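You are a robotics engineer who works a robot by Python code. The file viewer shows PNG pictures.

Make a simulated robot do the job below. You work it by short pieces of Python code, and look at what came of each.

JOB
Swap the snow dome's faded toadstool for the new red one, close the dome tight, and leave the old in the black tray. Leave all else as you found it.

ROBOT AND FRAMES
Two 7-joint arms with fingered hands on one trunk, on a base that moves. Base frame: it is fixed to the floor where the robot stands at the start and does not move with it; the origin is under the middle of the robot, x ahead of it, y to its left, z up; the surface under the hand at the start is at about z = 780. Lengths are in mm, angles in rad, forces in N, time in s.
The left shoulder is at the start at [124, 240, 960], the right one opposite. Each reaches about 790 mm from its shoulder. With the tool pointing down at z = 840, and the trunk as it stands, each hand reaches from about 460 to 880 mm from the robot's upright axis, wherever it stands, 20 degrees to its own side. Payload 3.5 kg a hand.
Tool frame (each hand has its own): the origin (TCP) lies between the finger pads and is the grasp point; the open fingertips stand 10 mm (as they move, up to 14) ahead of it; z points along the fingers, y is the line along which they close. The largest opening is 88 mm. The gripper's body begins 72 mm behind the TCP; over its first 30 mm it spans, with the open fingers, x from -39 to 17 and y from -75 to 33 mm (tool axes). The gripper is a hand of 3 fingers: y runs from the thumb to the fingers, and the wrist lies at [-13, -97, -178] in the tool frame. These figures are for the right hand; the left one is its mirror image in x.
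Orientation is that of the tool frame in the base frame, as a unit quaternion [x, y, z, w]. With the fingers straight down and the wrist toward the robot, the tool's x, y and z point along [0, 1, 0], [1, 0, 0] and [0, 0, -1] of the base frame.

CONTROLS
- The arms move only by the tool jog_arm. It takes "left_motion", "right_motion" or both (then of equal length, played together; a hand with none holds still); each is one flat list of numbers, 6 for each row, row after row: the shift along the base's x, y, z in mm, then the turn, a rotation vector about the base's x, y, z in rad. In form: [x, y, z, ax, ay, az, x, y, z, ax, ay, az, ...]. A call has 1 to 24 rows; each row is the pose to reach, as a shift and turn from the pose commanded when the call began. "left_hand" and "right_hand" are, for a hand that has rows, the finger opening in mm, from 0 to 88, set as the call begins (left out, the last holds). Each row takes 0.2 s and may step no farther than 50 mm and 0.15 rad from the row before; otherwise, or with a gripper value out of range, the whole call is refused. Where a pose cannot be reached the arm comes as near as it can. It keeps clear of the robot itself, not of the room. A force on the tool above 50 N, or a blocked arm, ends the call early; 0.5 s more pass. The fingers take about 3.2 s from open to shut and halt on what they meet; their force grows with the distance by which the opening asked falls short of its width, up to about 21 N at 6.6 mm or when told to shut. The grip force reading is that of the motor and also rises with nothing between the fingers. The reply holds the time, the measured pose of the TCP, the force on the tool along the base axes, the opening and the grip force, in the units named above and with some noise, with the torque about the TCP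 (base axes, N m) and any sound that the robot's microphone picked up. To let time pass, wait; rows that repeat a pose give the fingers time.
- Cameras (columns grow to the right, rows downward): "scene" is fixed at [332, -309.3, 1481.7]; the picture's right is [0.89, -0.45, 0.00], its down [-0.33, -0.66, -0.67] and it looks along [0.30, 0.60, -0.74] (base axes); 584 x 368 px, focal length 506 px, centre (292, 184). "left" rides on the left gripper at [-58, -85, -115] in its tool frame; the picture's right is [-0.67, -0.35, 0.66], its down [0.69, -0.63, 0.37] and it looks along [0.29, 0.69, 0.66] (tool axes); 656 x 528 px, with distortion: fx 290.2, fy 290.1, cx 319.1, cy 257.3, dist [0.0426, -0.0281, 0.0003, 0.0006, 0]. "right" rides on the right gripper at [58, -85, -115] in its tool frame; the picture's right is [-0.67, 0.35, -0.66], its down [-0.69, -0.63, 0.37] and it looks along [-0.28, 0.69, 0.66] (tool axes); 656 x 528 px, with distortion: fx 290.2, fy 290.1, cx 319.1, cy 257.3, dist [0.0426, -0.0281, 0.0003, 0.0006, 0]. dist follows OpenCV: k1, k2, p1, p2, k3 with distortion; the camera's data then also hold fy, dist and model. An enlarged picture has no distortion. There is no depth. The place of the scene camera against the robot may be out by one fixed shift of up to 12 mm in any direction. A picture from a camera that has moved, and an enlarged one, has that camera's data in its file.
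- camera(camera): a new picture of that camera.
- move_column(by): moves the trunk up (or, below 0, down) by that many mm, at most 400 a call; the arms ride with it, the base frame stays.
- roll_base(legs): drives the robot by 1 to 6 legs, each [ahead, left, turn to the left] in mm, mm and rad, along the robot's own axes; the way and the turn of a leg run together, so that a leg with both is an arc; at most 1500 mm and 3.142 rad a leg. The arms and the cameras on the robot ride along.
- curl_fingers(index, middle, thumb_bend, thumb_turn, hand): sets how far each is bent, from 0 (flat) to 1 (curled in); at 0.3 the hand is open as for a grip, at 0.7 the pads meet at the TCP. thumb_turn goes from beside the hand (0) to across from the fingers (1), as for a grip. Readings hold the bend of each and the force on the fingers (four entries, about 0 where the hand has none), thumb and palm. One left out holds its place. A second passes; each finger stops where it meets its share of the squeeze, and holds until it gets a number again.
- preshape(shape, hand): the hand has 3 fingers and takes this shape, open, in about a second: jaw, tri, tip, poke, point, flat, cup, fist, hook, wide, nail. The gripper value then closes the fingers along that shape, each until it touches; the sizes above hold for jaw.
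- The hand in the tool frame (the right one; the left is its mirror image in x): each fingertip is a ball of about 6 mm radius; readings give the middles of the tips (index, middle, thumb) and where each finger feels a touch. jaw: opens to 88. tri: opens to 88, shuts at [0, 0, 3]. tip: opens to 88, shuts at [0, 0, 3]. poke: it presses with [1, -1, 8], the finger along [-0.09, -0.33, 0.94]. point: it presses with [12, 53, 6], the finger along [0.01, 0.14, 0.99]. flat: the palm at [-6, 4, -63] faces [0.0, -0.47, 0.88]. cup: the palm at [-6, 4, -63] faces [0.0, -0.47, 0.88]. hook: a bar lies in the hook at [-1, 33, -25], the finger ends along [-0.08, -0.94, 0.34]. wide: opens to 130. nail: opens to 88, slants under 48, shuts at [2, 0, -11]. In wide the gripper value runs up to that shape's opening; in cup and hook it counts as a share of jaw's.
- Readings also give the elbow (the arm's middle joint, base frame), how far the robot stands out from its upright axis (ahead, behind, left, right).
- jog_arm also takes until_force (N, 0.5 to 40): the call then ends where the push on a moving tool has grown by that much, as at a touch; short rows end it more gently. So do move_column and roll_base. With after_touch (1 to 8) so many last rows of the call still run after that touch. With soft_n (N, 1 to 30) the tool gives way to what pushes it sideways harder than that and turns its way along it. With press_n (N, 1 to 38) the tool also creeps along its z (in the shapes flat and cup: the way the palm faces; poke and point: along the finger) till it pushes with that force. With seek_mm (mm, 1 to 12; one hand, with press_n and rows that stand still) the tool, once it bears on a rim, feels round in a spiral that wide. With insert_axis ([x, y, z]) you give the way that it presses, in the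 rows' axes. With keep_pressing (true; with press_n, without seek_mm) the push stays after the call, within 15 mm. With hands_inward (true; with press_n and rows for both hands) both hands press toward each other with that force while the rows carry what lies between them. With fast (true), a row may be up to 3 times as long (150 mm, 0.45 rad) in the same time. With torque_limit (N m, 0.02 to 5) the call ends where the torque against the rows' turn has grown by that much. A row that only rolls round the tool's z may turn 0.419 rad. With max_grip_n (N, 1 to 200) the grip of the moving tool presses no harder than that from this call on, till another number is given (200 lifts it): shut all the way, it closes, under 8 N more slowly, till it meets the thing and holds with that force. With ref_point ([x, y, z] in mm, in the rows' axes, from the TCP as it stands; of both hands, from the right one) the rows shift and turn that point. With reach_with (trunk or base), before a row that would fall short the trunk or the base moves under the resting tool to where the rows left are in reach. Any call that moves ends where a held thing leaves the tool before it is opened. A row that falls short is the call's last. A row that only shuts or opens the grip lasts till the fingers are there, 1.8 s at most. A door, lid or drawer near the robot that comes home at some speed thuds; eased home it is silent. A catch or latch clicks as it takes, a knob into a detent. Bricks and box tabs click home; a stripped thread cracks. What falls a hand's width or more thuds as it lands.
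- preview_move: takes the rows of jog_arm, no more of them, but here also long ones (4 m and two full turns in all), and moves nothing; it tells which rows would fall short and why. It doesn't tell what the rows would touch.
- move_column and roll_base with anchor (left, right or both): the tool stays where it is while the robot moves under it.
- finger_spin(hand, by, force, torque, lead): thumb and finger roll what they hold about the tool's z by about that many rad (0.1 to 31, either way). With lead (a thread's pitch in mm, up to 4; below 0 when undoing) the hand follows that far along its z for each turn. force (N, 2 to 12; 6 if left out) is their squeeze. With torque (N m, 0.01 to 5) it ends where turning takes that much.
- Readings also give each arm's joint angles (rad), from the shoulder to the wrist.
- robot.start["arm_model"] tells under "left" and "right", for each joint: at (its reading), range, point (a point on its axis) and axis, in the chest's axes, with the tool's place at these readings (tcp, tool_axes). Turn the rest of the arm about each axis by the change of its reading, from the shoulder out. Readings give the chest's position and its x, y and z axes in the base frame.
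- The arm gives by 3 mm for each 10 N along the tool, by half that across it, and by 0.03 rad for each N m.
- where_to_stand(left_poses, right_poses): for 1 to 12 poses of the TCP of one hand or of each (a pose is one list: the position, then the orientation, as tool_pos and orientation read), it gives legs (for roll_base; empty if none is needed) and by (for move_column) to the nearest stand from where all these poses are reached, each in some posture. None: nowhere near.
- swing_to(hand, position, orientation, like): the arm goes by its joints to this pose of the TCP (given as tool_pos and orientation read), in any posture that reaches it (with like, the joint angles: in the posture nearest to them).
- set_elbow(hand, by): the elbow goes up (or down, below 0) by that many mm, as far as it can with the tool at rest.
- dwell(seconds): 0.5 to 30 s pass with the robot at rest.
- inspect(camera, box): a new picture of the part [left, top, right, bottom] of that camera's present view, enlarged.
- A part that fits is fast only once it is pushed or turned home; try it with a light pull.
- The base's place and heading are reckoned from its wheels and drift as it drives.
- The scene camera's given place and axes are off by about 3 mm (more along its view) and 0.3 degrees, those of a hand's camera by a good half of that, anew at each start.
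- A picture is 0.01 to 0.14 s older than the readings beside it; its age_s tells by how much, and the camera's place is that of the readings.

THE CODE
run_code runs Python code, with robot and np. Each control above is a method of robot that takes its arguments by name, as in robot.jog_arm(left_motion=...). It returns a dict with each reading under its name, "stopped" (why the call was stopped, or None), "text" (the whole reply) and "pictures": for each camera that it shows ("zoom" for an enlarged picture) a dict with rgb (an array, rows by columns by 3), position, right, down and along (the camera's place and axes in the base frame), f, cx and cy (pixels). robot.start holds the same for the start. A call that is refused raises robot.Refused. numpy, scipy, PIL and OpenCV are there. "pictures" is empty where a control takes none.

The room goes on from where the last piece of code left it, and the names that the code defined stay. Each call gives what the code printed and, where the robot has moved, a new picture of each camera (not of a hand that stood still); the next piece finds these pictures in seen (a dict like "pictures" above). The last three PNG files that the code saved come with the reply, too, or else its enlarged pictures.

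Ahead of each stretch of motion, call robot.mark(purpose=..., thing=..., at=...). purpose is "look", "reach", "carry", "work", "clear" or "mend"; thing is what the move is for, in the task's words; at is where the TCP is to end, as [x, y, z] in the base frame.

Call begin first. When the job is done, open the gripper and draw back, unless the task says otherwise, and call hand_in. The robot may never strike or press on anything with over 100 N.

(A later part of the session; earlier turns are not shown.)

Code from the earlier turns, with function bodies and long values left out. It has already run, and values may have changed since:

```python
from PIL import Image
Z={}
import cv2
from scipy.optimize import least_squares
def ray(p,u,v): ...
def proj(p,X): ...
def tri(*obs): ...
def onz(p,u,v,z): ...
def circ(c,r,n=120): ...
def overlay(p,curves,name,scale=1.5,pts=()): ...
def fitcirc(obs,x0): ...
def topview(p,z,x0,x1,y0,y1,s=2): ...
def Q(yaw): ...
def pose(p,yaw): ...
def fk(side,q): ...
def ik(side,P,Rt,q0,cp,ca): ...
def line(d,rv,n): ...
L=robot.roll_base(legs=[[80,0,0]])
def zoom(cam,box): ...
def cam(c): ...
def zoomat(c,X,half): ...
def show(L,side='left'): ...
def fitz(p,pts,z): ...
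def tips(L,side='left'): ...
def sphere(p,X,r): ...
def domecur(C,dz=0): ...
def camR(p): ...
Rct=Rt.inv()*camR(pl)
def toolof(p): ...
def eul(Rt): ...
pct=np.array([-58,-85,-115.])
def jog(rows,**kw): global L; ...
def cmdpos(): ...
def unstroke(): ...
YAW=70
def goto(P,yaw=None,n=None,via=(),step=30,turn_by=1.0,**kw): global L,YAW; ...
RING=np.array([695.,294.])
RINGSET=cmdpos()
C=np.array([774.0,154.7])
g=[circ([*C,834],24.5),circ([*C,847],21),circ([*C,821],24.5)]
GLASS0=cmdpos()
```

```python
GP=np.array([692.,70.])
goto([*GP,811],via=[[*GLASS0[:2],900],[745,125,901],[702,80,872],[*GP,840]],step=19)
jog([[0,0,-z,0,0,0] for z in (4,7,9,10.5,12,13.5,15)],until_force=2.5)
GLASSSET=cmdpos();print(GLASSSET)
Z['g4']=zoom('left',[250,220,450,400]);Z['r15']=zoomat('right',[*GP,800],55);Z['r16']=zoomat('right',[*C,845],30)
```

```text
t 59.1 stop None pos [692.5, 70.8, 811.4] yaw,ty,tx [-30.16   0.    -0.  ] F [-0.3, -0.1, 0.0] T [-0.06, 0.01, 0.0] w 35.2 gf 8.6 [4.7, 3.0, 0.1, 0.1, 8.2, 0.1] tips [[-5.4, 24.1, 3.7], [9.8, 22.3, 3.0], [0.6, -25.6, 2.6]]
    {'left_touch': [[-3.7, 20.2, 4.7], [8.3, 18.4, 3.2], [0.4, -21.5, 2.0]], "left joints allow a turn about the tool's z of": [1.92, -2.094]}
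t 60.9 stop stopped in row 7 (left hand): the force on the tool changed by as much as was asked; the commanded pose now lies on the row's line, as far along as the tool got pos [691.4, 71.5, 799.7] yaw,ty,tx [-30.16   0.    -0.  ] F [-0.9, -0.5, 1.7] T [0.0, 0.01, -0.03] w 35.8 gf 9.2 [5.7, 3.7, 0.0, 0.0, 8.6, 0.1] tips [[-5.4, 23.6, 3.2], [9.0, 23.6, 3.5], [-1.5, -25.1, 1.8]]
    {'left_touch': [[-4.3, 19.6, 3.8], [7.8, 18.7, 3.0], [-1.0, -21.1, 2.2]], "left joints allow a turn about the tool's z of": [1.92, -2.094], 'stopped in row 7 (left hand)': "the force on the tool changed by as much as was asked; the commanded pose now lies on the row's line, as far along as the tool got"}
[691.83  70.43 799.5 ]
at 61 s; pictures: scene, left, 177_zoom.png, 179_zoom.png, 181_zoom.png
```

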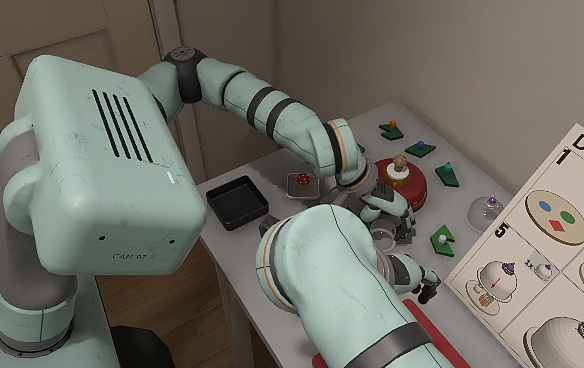

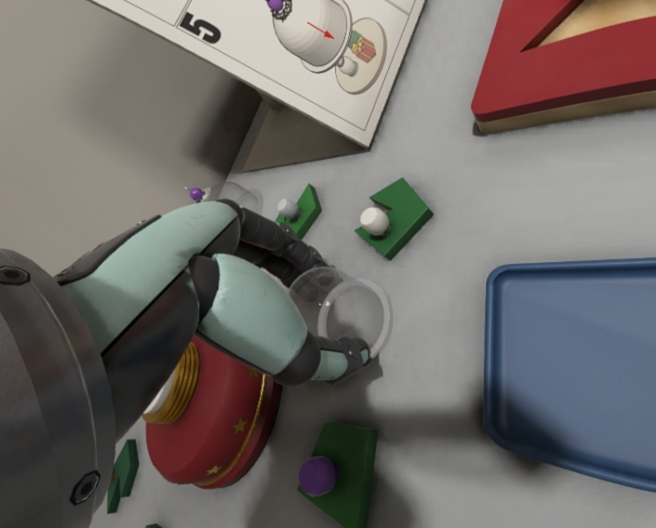

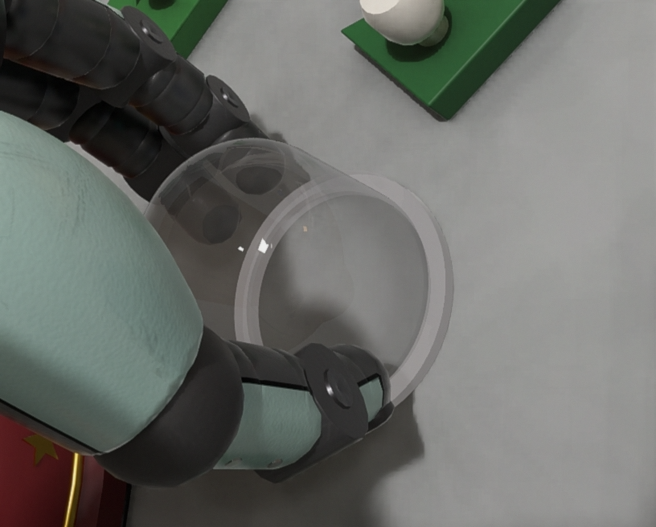

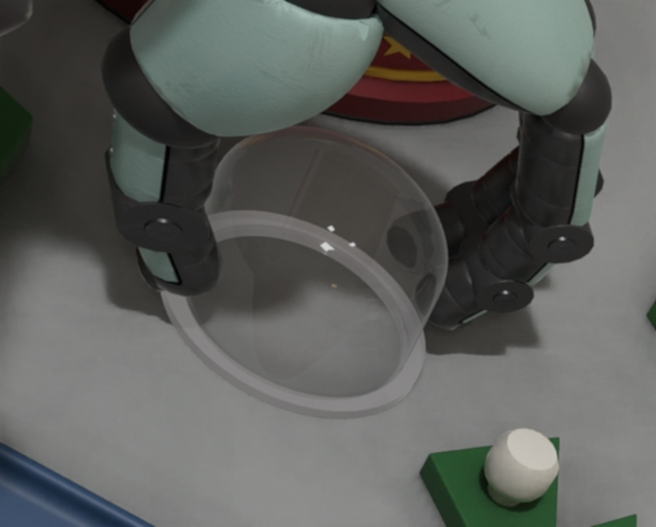

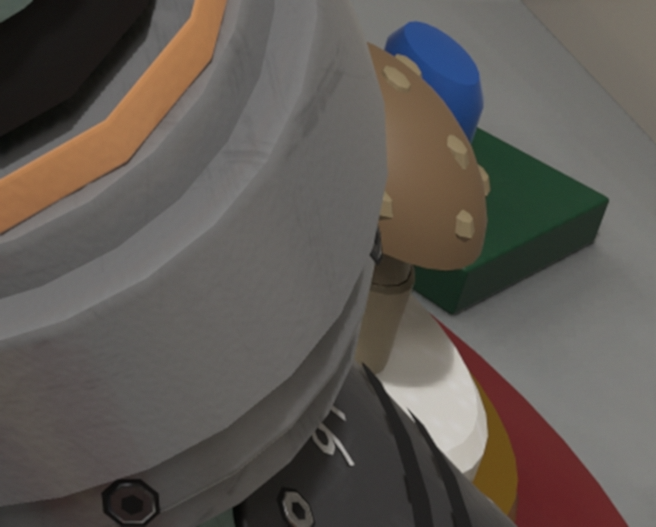

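```python
def ell_res(p,pts,c,a,b):
    out=[]
    for q in pts:
        o,d=ray(p,*q);sc=np.array([1/a,1/a,1/b]);o2=(o-c)*sc;d2=d*sc;d2/=np.linalg.norm(d2)
        out.append((np.linalg.norm(o2-d2*(o2@d2))-1)*11)
    return np.array(out)
def ell_curve(p,c,a,b):
    sc=np.array([a,a,b]);o=(p['position']-c)/sc;D=np.linalg.norm(o);n=o/D
    u=np.cross(n,[0,0,1]);u/=np.linalg.norm(u);v=np.cross(n,u);t=np.linspace(0,6.284,80)[:,None]
    return c+sc*(n/D+np.sqrt(1-1/D**2)*(u*np.cos(t)+v*np.sin(t)))
def redhull(p,near=None):
    im=p['rgb'].astype(int);m=((im[...,0]>60)&(im[...,0]>2.2*im[...,1])&(im[...,0]>2.2*im[...,2])).astype(np.uint8)
    cs,_=cv2.findContours(m,cv2.RETR_EXTERNAL,cv2.CHAIN_APPROX_NONE);c=max(cs,key=cv2.contourArea)
    h=cv2.convexHull(c)[:,0].astype(float)+0.5;H,W=m.shape
    return h[(h[:,0]>3)&(h[:,1]>3)&(h[:,0]<W-3)&(h[:,1]<H-3)]
ks=['l_new','l2_new','r_new','n1','n2']
obs=[(Z[k],redhull(Z[k])) for k in ks]
s=least_squares(lambda x:np.concatenate([ell_res(p,h,x[:3],x[3],x[4]) for p,h in obs]),[627,234,809,12.5,9]);print(s.x,np.std(s.fun))
NEW=s.x
for k,(p,h) in zip(ks+['s_new'],obs+[(Z['s_new'],redhull(Z['s_new']))]):
    s=least_squares(lambda x:ell_res(p,h,np.array([x[0],x[1],NEW[2]]),x[2],x[3]),[627,234,12.5,9]);print(k,s.x,np.std(s.fun))
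c=np.array([*C,860.]);
for i,k in enumerate(['r13','g1']): overlay(Z[k],[ell_curve(Z[k],c,NEW[3],NEW[4]),circ([*C,837],7.5),circ([*C,848],7.5)],f'o{i+1}.png')
k='l2_new';overlay(Z[k],[ell_curve(Z[k],NEW[:3],NEW[3],NEW[4]),circ([*NEW[:2],785],7.5),circ([*NEW[:2],796],7.5)],'o3.png')
```

```text
[629.3  233.67 806.51  12.42   5.98] 0.7704692300689676
l_new [628.82 233.54  12.23   8.04] 0.1673359703554495
l2_new [629.52 234.36  12.23   8.28] 0.11025050789098771
r_new [629.19 236.02  12.59   6.99] 0.2617663945921128
n1 [629.64 234.07  12.08  12.45] 0.026758192522238777
n2 [629.4  231.83  12.01  11.81] 0.025266303159980897
s_new [630.12 237.15  12.36   8.32] 0.19948809799920872
at 61 s; pictures: o1.png, o2.png, o3.png
```

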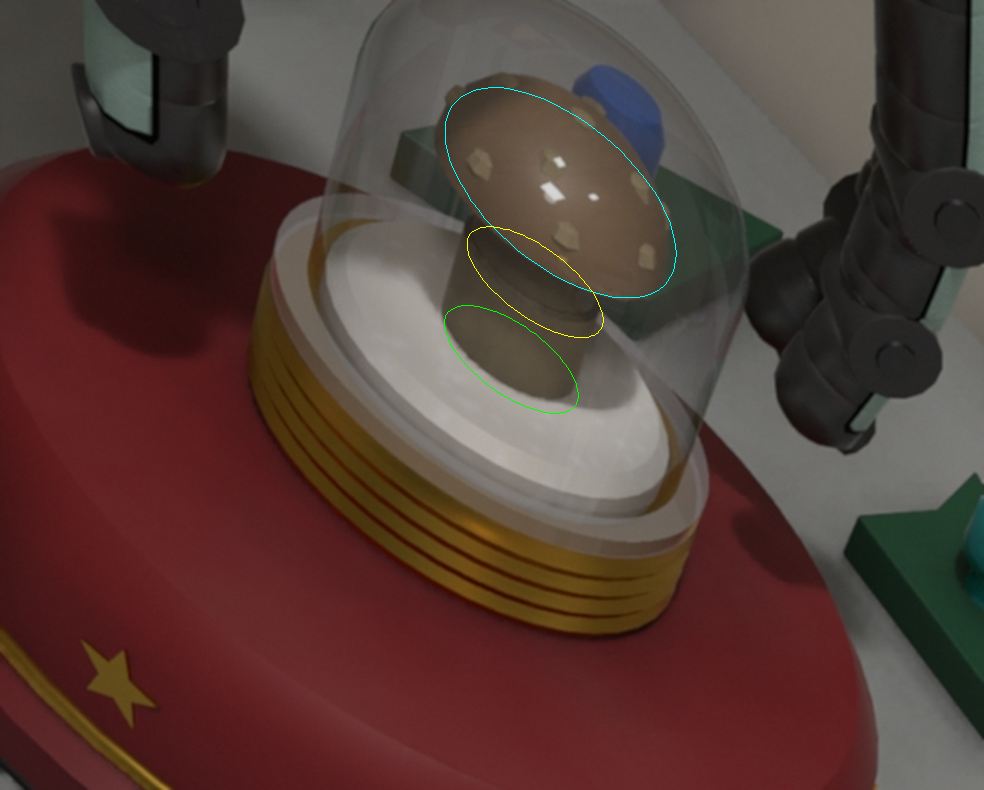

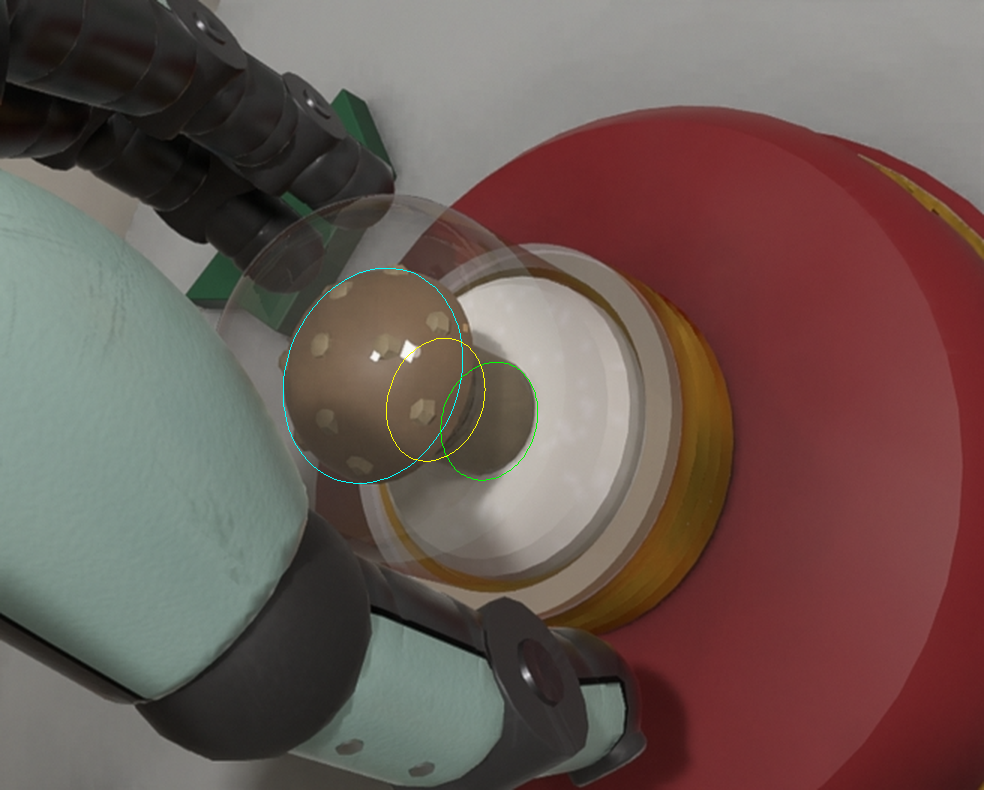

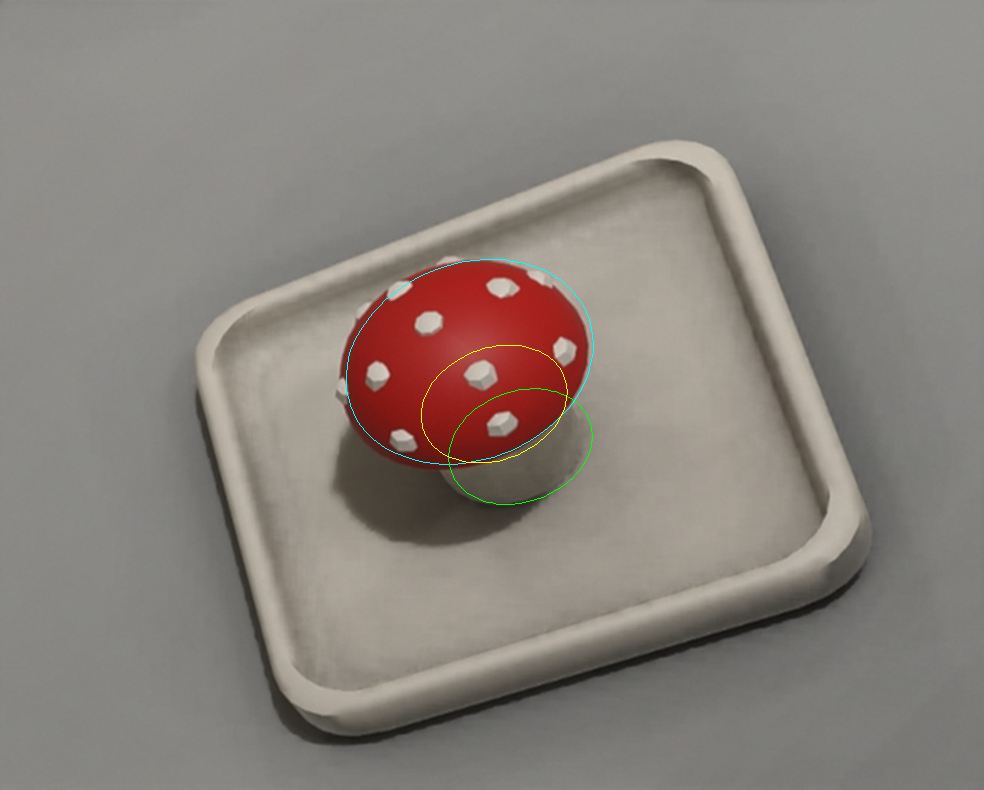

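```python
robot.mark(purpose='clear',thing="glass dome",at=[692,70,850])
jog([[0]*6],left_hand=56)
Z['g5']=zoom('left',[250,220,450,400])
robot.mark(purpose='reach',thing="faded toadstool",at=[773.6,153.8,862])
OLDG=np.array([773.6,153.8,862])
goto(OLDG,via=[[*GLASSSET[:2],848],[715,95,882],[760,140,892],[*OLDG[:2],885]],step=18)
Z['t1']=zoom('left',[260,240,420,380]);Z['r17']=zoomat('right',[*C,848],35)
c=np.array([*C,860.])
for i,k in enumerate(['t1','r17']): overlay(Z[k],[ell_curve(Z[k],c,12,8),circ([*C,837.5],7.5)]+[sphere(Z[k],X,6) for X in tips(L)],f'o{i+1}.png')
Image.fromarray(np.hstack([Z['g4']['rgb'],Z['g5']['rgb']])).save('o3.png')
```

```text
t 62.2 stop None pos [691.4, 71.5, 799.3] yaw,ty,tx [-30.16   0.    -0.  ] F [-0.4, 0.7, -0.5] T [0.02, 0.01, 0.01] w 54.7 gf 0.0 [0.0, 0.1, 0.0, 0.0, 0.0, 0.0] tips [[-5.1, 32.6, 2.6], [9.2, 34.1, 2.7], [-0.1, -35.1, 1.6]]
    {'left_mean force': [0.16, -0.05, 0.54], 'right_mean force': [-0.09, 0.04, 0.05], "left joints allow a turn about the tool's z of": [1.92, -2.094]}
t 65.0 stop None pos [773.1, 153.9, 863.9] yaw,ty,tx [-30.16   0.    -0.  ] F [-0.2, 1.2, 0.5] T [0.01, 0.0, -0.02] w 54.9 gf 0.1 [0.0, 0.0, 0.0, 0.0, 0.0, 0.0] tips [[-4.3, 34.1, 3.0], [9.2, 34.1, 2.7], [0.1, -33.9, 2.4]]
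    {"left joints allow a turn about the tool's z of": [1.222, -2.269]}
at 65 s; pictures: scene, left, o1.png, o2.png, o3.png
```

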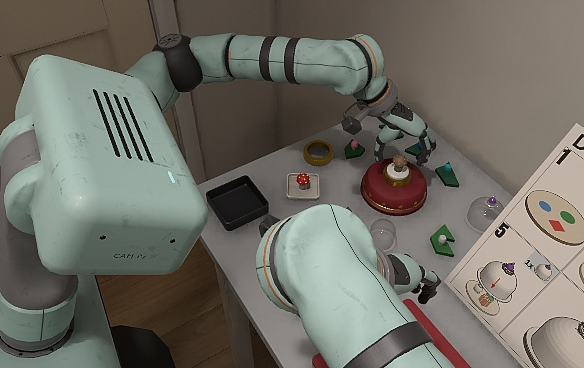

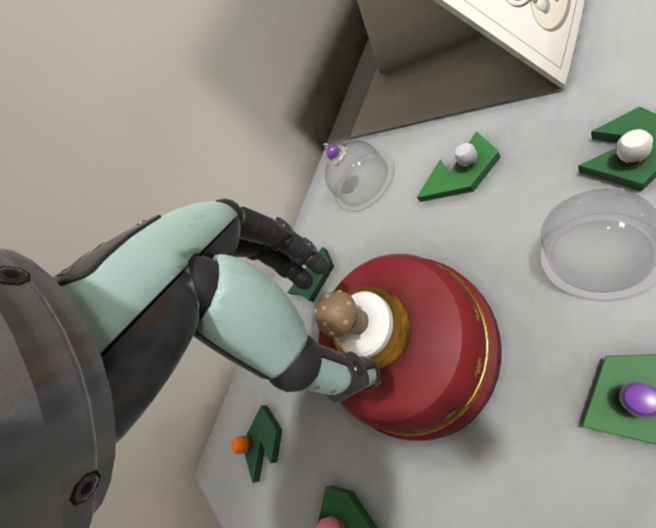

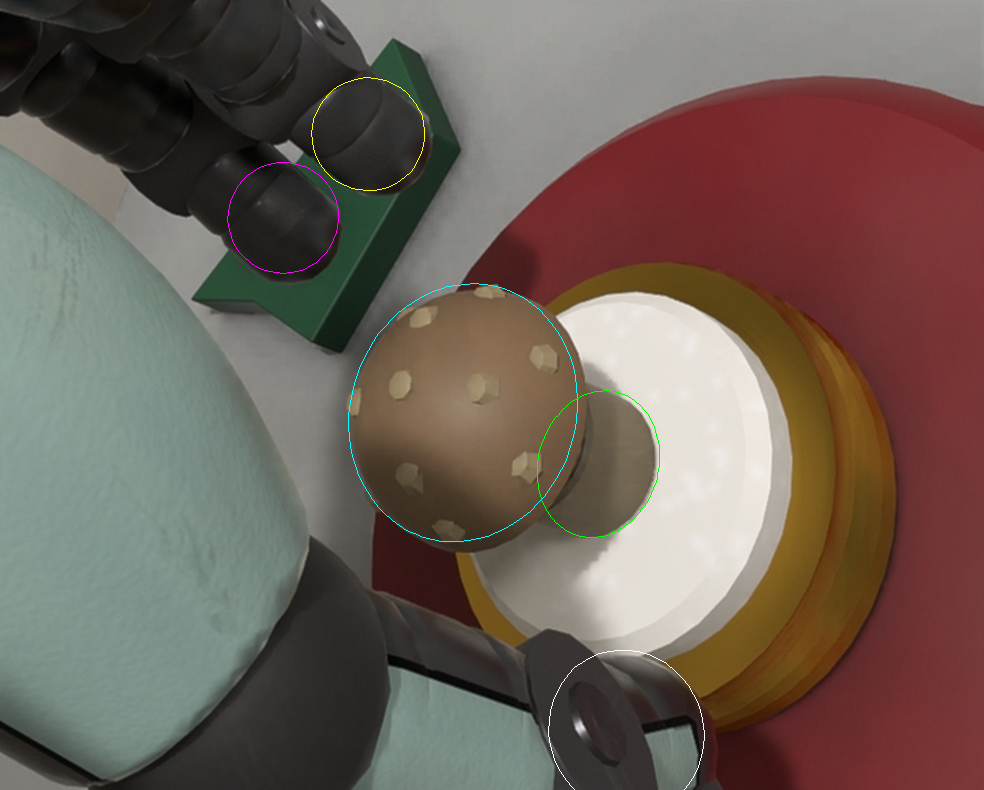

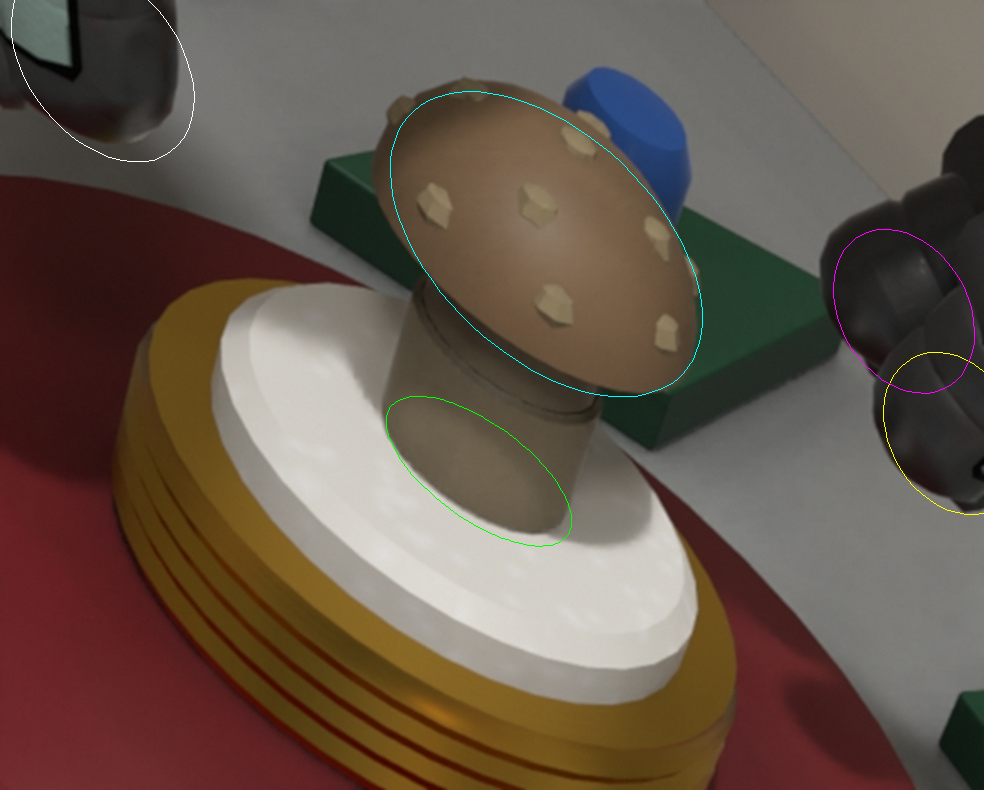

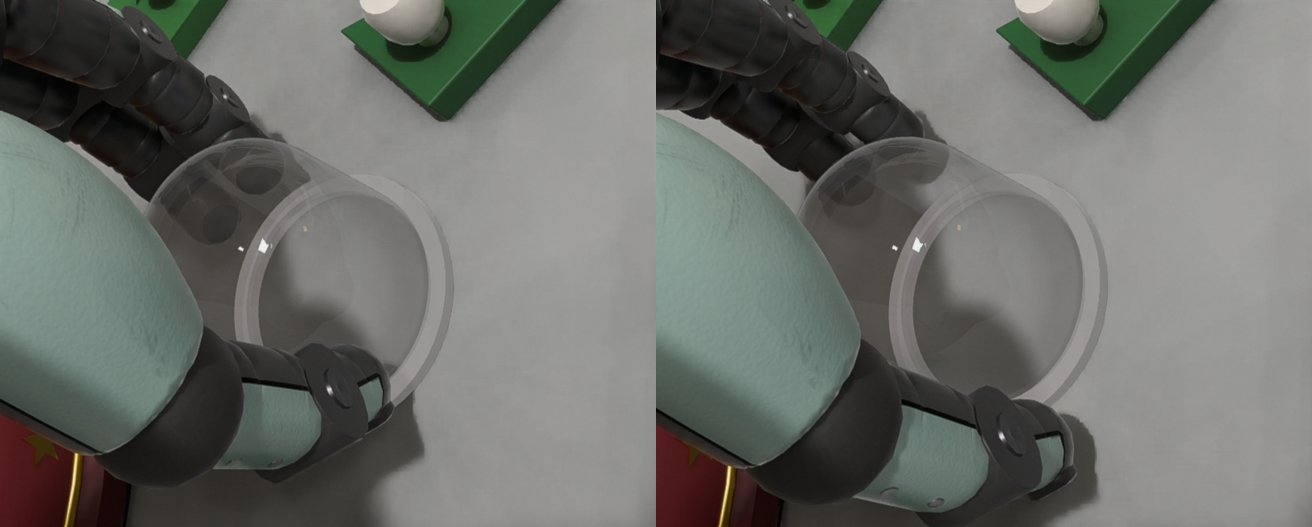

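```python
jog([[0,0,-0.8,0,0,0]]*5,left_hand=10,max_grip_n=14)
OLD0=cmdpos();OL=L;print(OLD0)
Z['t2']=zoom('left',[260,240,420,380]);Z['r18']=zoomat('right',[*C,848],35)
robot.mark(purpose='work',thing="faded toadstool (pull off)",at=[773.6,153.8,878])
if L['left_finger forces'][4]>3:
    jog([[0,0,z,0,0,0] for z in (1.5,3,4.5,6,8,10,13,16)],until_force=10)
Z['t3']=zoom('left',[260,240,420,380]);Z['r19']=zoomat('right',[*C,848],35)
Image.fromarray(np.hstack([Z['t2']['rgb'],Z['t3']['rgb']])).save('o1.png');Image.fromarray(Z['r18']['rgb']).save('o2.png');Image.fromarray(Z['r19']['rgb']).save('o3.png')
```

```text
t 66.9 stop None pos [773.5, 152.3, 861.4] yaw,ty,tx [-30.16  -0.06  -0.1 ] F [1.6, -1.0, 2.9] T [-0.02, -0.01, 0.0] w 14.9 gf 13.8 [10.1, 5.7, 0.0, 0.1, 11.6, 0.0] tips [[-5.1, 12.9, 4.7], [9.6, 12.9, 3.6], [0.5, -15.2, 2.1]]
    {'left_mean force': [1.77, -0.7, 2.12], 'left_touch': [[-4.4, 9.9, 4.7], [7.1, 9.7, 5.0], [1.0, -12.4, 3.6]], 'right_mean force': [0.01, 0.0, 0.21], "left joints allow a turn about the tool's z of": [1.222, -2.269]}
[773.33 153.45 861.8 ]
t 68.9 stop None pos [773.1, 154.3, 877.2] yaw,ty,tx [-30.16   0.    -0.  ] F [-0.5, 0.2, -0.2] T [-0.02, 0.01, 0.02] w 14.4 gf 9.6 [5.5, 3.2, 0.1, 0.0, 8.5, 0.0] tips [[-6.7, 11.2, 4.5], [9.6, 12.9, 3.6], [0.6, -16.3, 2.3]]
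    {'left_touch': [[-3.8, 8.7, 5.0], [7.4, 9.9, 4.7], [0.4, -12.2, 2.6]], "left joints allow a turn about the tool's z of": [1.222, -2.094]}
at 69 s; pictures: scene, left, o1.png, o2.png, o3.png
```

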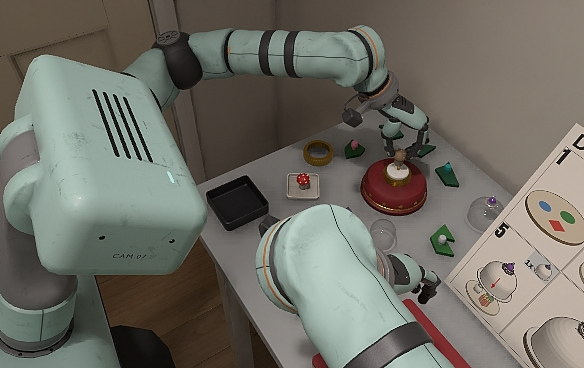

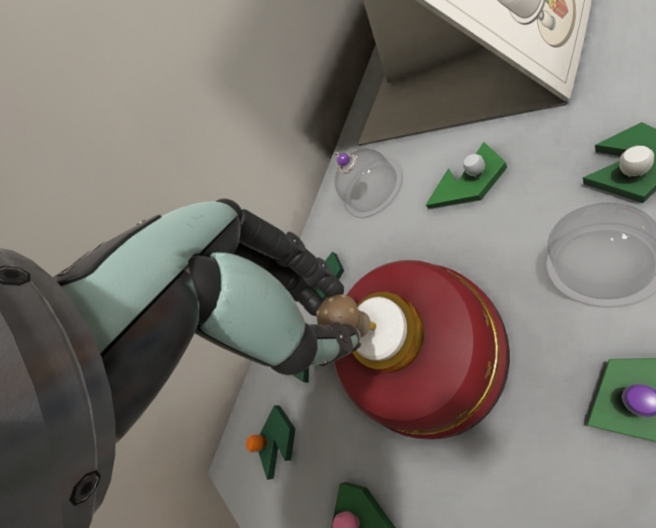

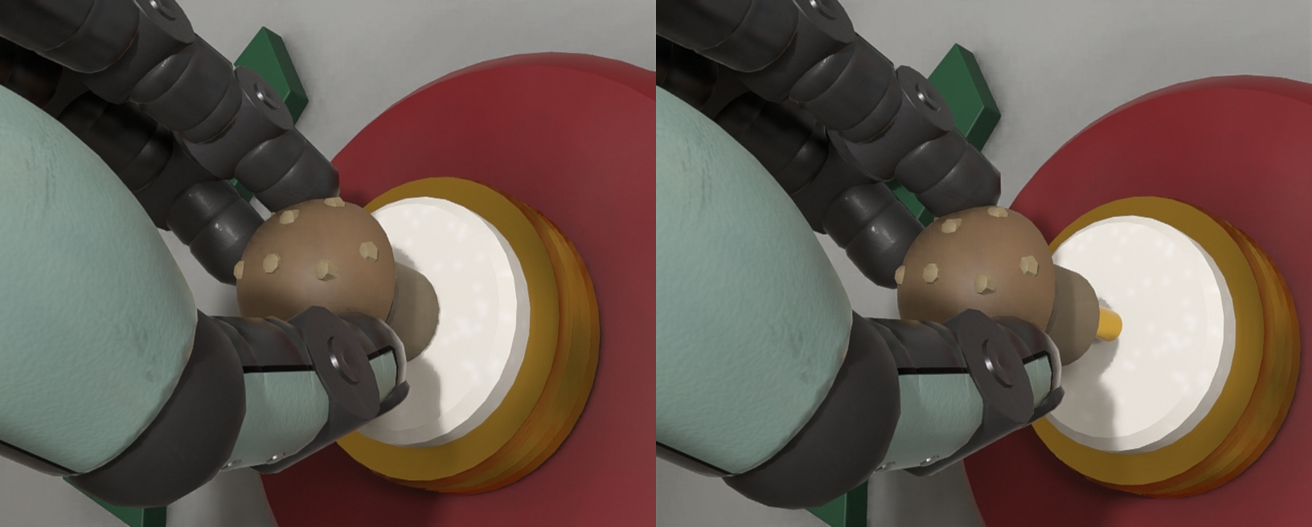

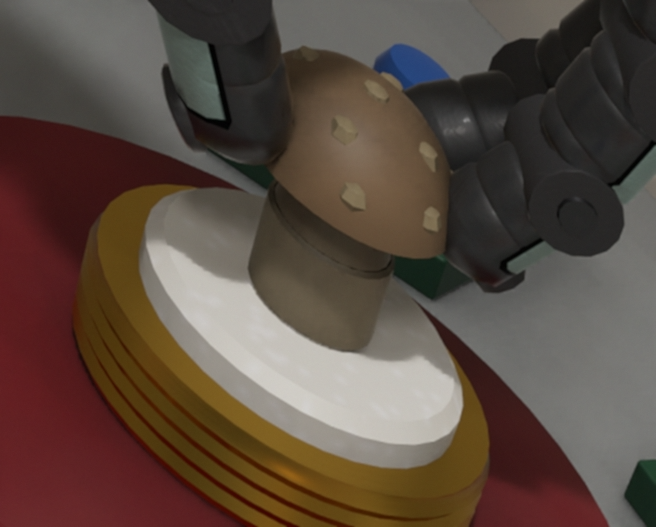

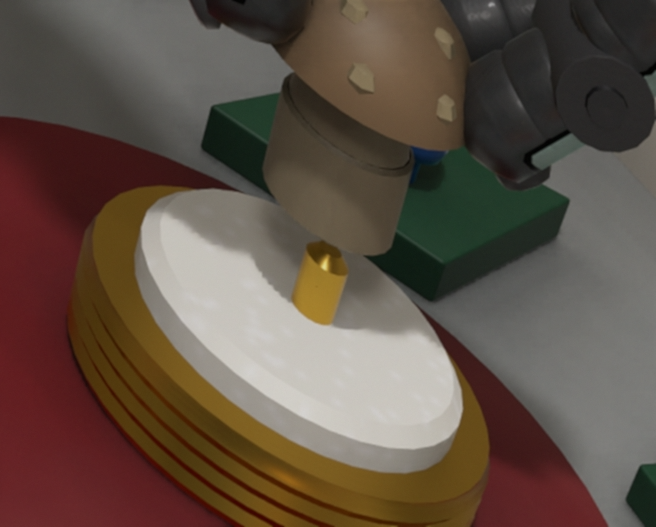

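```python
def plan(P,yaw=None,n=None,via=(),step=30,turn_by=1.0):
    p=cmdpos();dy=0 if yaw is None else np.radians(yaw-YAW)
    pts=np.array([p,*via,P],float);s=np.r_[0,np.cumsum(np.linalg.norm(np.diff(pts,axis=0),axis=1))]
    if n is None: n=int(max(1,np.ceil(s[-1]/step),np.ceil(abs(dy)/0.135/turn_by)))
    rows=[]
    for i in range(1,n+1):
        q=np.array([np.interp(s[-1]*i/n,s,pts[:,k]) for k in range(3)]);rows+=[*(q-p),0,0,dy*min(1,i/n/turn_by)]
    return robot.preview_move(left_motion=[float(a) for a in rows])['text']
TR=np.array([512.,246.])
via=[[765,158,888],[600,215,885],[530,240,868],[*TR,845]]
t=plan([*TR,803],via=via,step=24);print(t)
if t.startswith('every'):
    robot.mark(purpose='carry',thing="faded toadstool",at=[512,246,808])
    goto([*TR,819],via=via,step=24)
    print(L['left_joint angles'],L['left_elbow'],L['chest position'])
    Z['t4']=zoom('left',[200,180,520,460])
    Z['r20']=zoomat('right',[*C,842],25);Z['s20']=zoom('scene',[372,148,424,192])
```

```text
every row is in reach
left fingertips at the last pose, as now bent (base frame): [[519.0, 235.0, 799.0], [527.0, 248.0, 799.0], [498.0, 254.0, 801.0]]
t 72.6 stop None pos [511.4, 246.5, 817.6] yaw,ty,tx [-30.     0.31   0.08] F [0.4, -0.3, 0.2] T [0.0, -0.04, 0.01] w 15.3 gf 14.0 [8.0, 4.2, 0.0, 0.1, 11.2, 0.1] tips [[-5.2, 11.3, 2.7], [9.7, 12.1, 2.4], [0.4, -15.3, 1.6]]
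    {'left_touch': [[-4.3, 8.7, 3.9], [6.6, 9.3, 4.3], [1.3, -12.2, 2.7]], "left joints allow a turn about the tool's z of": [0.0, 0.0]}
[0.403, 2.512, -0.225, 2.519, 1.422, -0.197, 0.934] [259.2, 422.5, 1193.1] [167.5, -0.3, 974.6]
at 73 s; pictures: scene, left, 213_zoom.png, 215_zoom.png, 216_zoom.png
```

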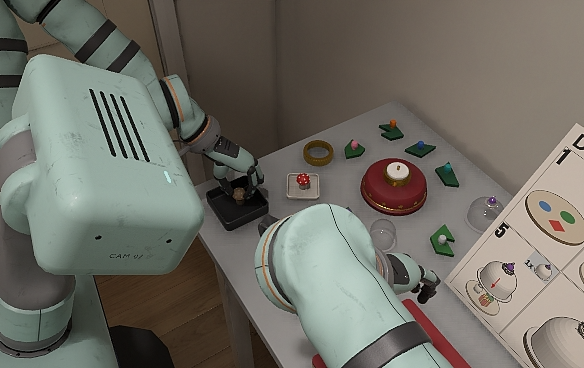

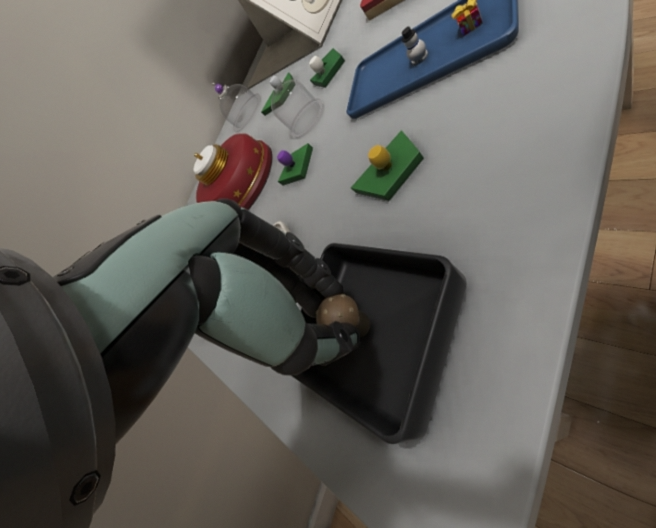

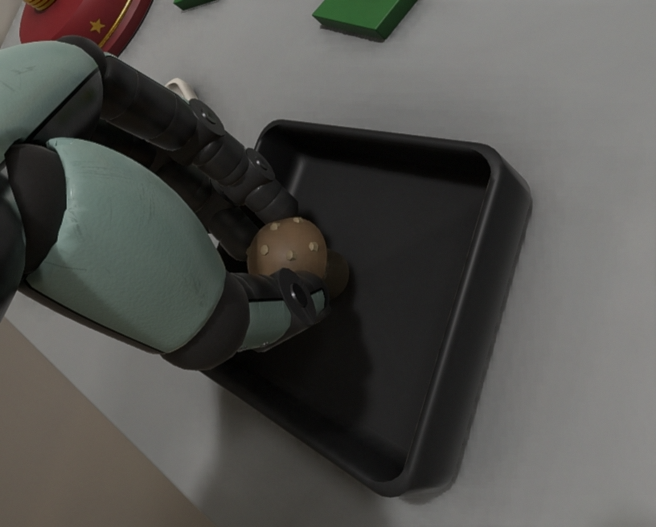

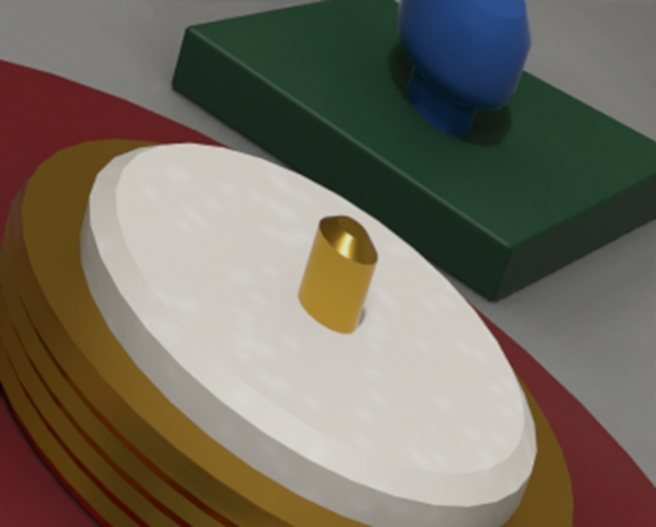

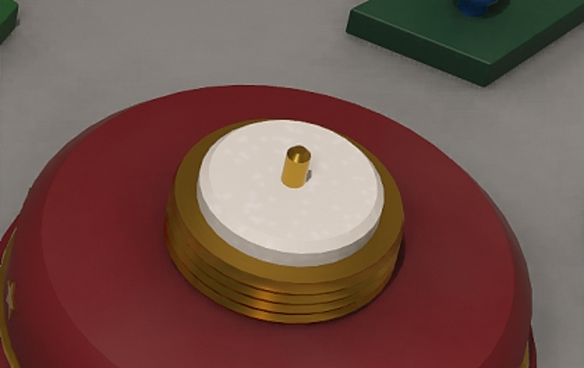

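```python
jog([[0.2*z,0,-z,0,0,0] for z in (4,7,9,10.5,12,13.5,15,16.5)],until_force=2)
print(cmdpos())
Z['t5']=zoom('left',[260,240,420,380])
if L['stopped']:
    robot.mark(purpose='clear',thing="faded toadstool",at=[520,246,840])
    jog([[0]*6],left_hand=42)
Z['t6']=zoom('left',[260,240,420,380]);Z['s21']=zoom('scene',[195,165,285,235])
```

```text
t 73.8 stop stopped in row 3 (left hand): the force on the tool changed by as much as was asked; the commanded pose now lies on the row's line, as far along as the tool got pos [512.7, 247.1, 812.4] yaw,ty,tx [-30.     0.16   0.04] F [0.3, -0.7, 2.5] T [0.0, 0.0, -0.02] w 15.2 gf 14.0 [8.6, 4.6, 0.0, 0.0, 11.4, 0.0] tips [[-5.2, 11.3, 2.7], [9.7, 12.1, 2.4], [0.4, -15.3, 1.6]]
    {'left_touch': [[-3.9, 8.8, 4.3], [7.2, 8.9, 4.1], [0.7, -11.6, 3.2]], "left joints allow a turn about the tool's z of": [0.0, 0.0], 'stopped in row 3 (left hand)': "the force on the tool changed by as much as was asked; the commanded pose now lies on the row's line, as far along as the tool got"}
[513.3  246.27 812.24]
t 75.1 stop None pos [512.6, 247.2, 812.1] yaw,ty,tx [-30.1    0.26  -0.02] F [1.0, -0.4, -0.4] T [0.0, 0.02, 0.01] w 40.3 gf 0.0 [0.1, 0.1, 0.0, 0.1, 0.1, 0.0] tips [[-5.7, 27.2, 4.1], [10.3, 25.5, 2.7], [0.1, -28.0, 1.7]]
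    {'left_mean force': [-0.06, 0.03, 0.91], 'right_mean force': [0.1, 0.1, 0.21], "left joints allow a turn about the tool's z of": [0.0, 0.0]}
at 75 s; pictures: scene, left, 222_zoom.png, 224_zoom.png, 225_zoom.png
```

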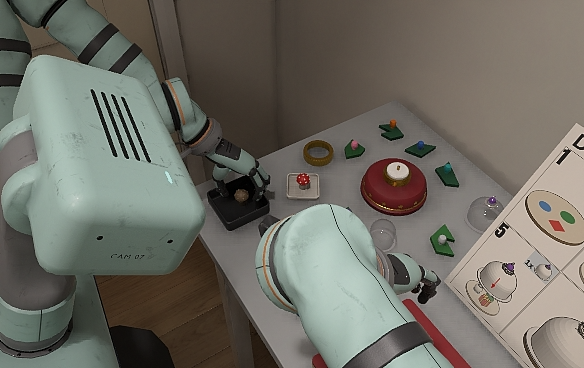

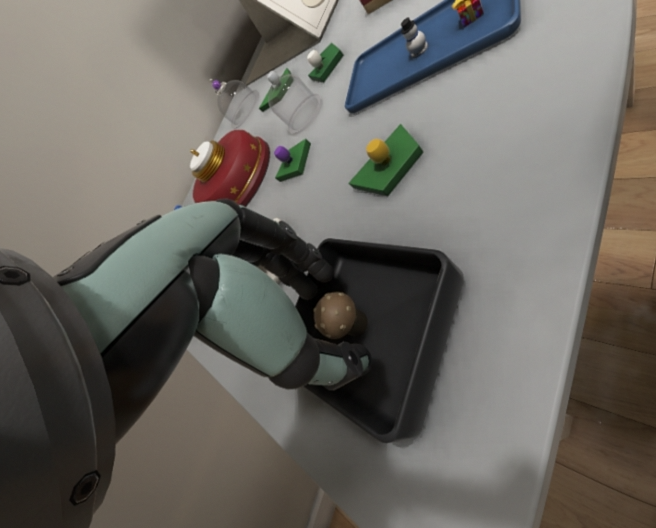

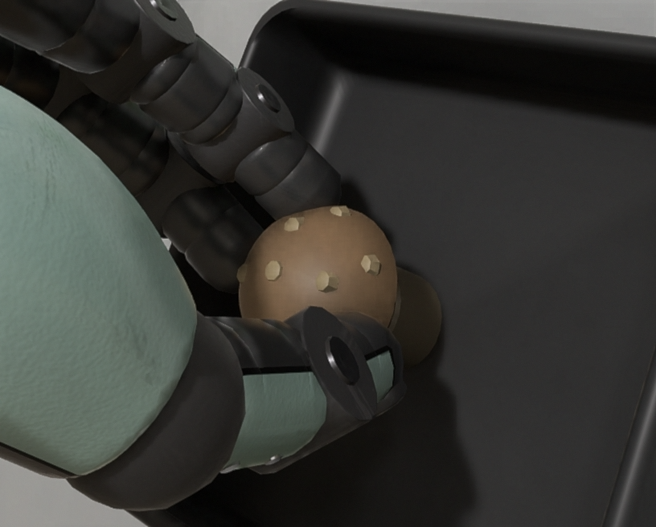

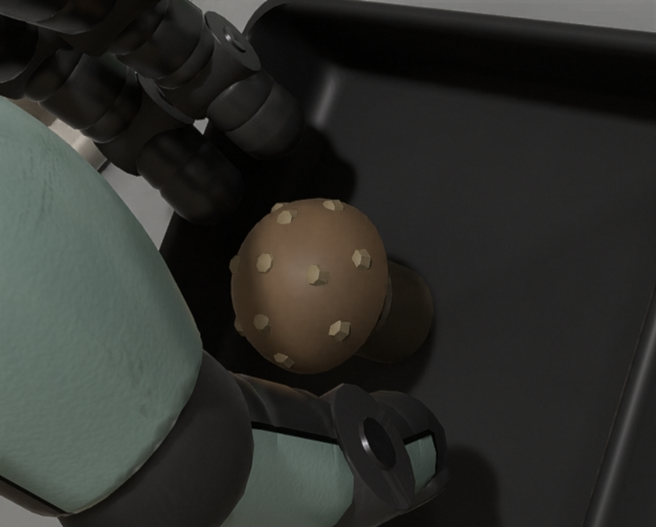

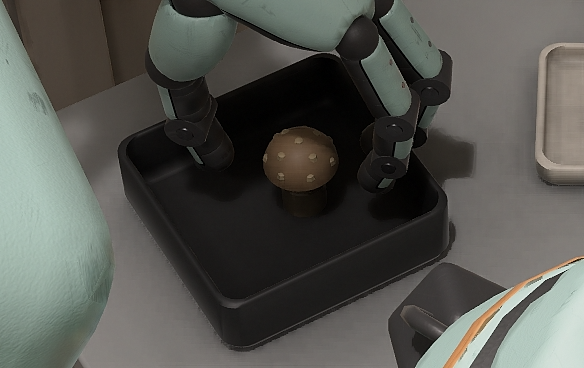

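```python
NG=np.array([629.2,232,811])
robot.mark(purpose='reach',thing="new red toadstool",at=[629.2,232,811])
via=[[515,246,836],[545,243,848],[605,235,848],[*NG[:2],838]]
t=plan(NG,via=via,step=16);print(t)
if t.startswith('every'):
    goto(NG,via=via,step=16);print(L['left_joint angles'],cmdpos())
    Z['u1']=zoom('left',[260,240,420,380]);Z['s22']=zoom('scene',[268,158,338,208])
    def toolcam(p):
        q=dict(p);M=Rct.as_matrix().T;q.update(position=pct,right=M[0],down=M[1],along=M[2]);return q
    p=toolcam(Z['u1']);h=redhull(p)
    s=least_squares(lambda x:ell_res(p,h,x,12.05,8.2),[0,0,3]);print('cap in tool',s.x,np.std(s.fun))
    for z in (1,3,5):
        s=least_squares(lambda x:ell_res(p,h,np.array([x[0],x[1],z]),x[2],x[3]),[0,0,12,8]);print(z,s.x,np.std(s.fun))
```

```text
every row is in reach
left fingertips at the last pose, as now bent (base frame): [[650.0, 214.0, 807.0], [656.0, 227.0, 808.0], [605.0, 246.0, 809.0]]
t 77.8 stop None pos [630.9, 230.7, 812.8] yaw,ty,tx [-30.1    0.26  -0.02] F [0.1, 0.4, 0.7] T [0.02, 0.01, 0.0] w 40.6 gf 0.1 [0.0, 0.0, 0.1, 0.0, 0.0, 0.0] tips [[-5.7, 27.2, 4.1], [10.3, 25.5, 2.7], [0.1, -28.0, 1.7]]
    {"left joints allow a turn about the tool's z of": [0.0, 0.0]}
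[-0.36, 2.374, 0.588, 2.028, 1.834, -0.487, 0.607] [629.21 232.   810.87]
cap in tool [-0.29 -3.01  3.48] 0.16168381103048002
1 [-1.55 -4.77 11.65  8.67] 0.13491466464375212
3 [-0.58 -3.38 11.85  8.82] 0.13491466463278187
5 [ 0.4  -2.   12.05  8.96] 0.1349146646273423
at 78 s; pictures: scene, left, 238_zoom.png, 239_zoom.png
```

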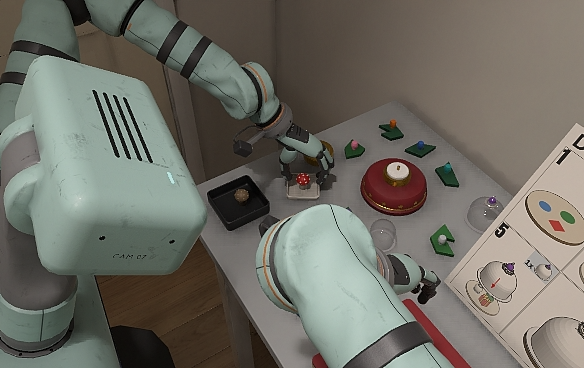

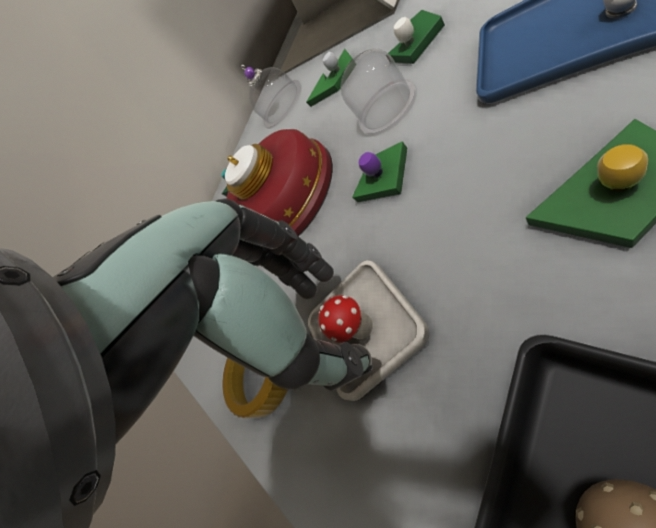

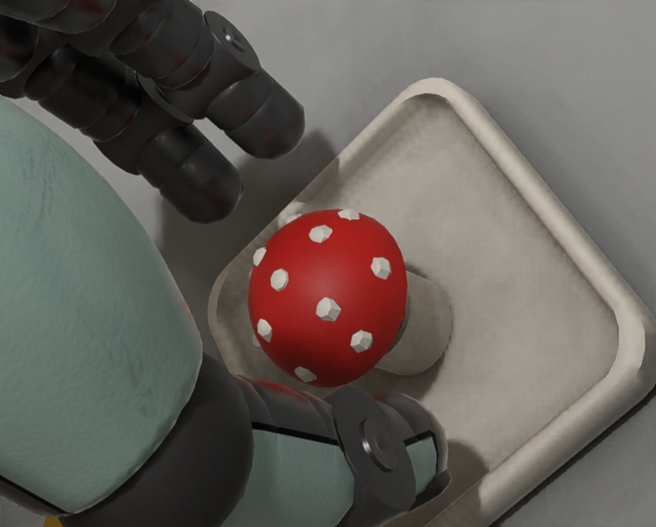

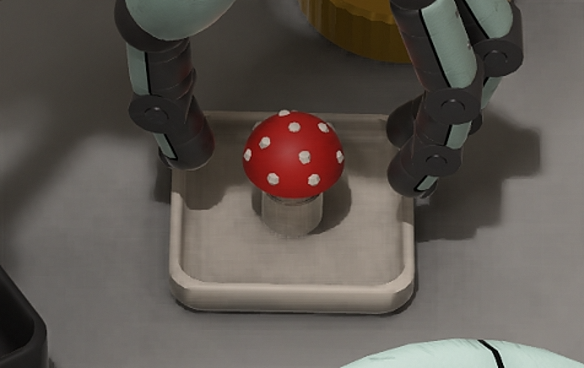

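```python
jog([[0.2,-0.7,0,0,0,0]]*4,left_hand=10,max_grip_n=7.5)
Z['u2']=zoom('left',[260,240,420,380]);Z['s23']=zoom('scene',[268,158,338,208])
```

```text
t 79.3 stop None pos [628.5, 231.6, 812.3] yaw,ty,tx [-30.1    0.1   -0.06] F [0.1, 0.4, 0.9] T [0.02, -0.01, 0.0] w 16.3 gf 5.4 [3.6, 1.7, 0.1, 0.0, 4.9, 0.0] tips [[-5.0, 13.2, 2.8], [8.9, 13.3, 4.3], [0.5, -16.2, 2.1]]
    {'left_mean force': [0.08, -0.19, 0.33], 'left_touch': [[-4.9, 9.6, 4.6], [6.2, 9.8, 5.4], [0.8, -11.7, 2.7]], 'right_mean force': [0.15, -0.17, 0.24], "left joints allow a turn about the tool's z of": [0.0, 0.0]}
at 79 s; pictures: scene, left, 242_zoom.png, 243_zoom.png
```

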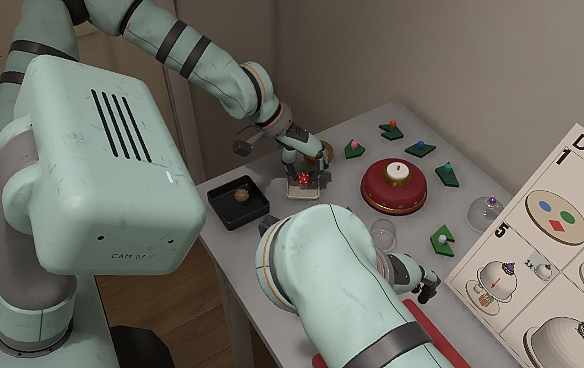

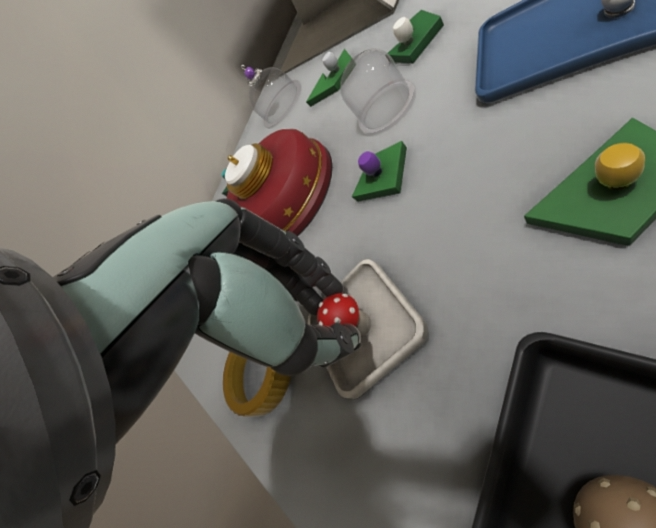

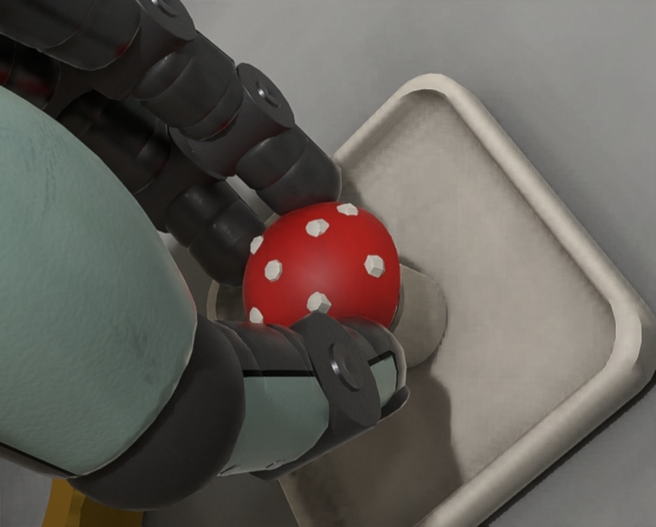

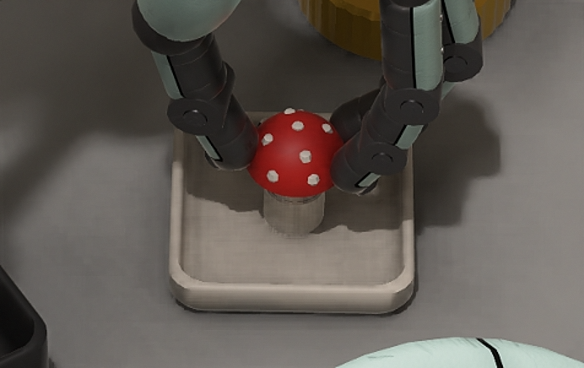

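```python
p=cmdpos();via=[[p[0],p[1],845],[660,215,880],[745,168,892],[*OLD0[:2],888]]
t=plan([*OLD0[:2],877],via=via,step=16);print(t)
if t.startswith('every'):
    robot.mark(purpose='carry',thing="new red toadstool",at=[773.3,153.5,862])
    jog([[0]*6,[0,0,3,0,0,0],[0,0,10,0,0,0]],left_hand=10,max_grip_n=12)
    if L['left_finger forces'][4]>2:
        goto([*OLD0[:2],877],via=via,step=16);print(L['left_joint angles'],cmdpos())
    Z['u3']=zoom('left',[260,240,420,380]);Z['r24']=zoomat('right',[*C,848],35);Z['s24']=zoom('scene',[372,140,424,184])
```

```text
left hand would fall short: row 12, 13, 14, 15 (row 12: joint 2 at its end (1 is at the shoulder); short by 16.0 mm and 0.0 rad; another posture of the arm reaches the last pose; with reach_with the robot looks for a place from which the rows are in reach)
left fingertips at the last pose, as now bent (base frame): [[782.0, 143.0, 873.0], [789.0, 155.0, 873.0], [760.0, 162.0, 875.0]]
at 79 s; pictures: scene
```

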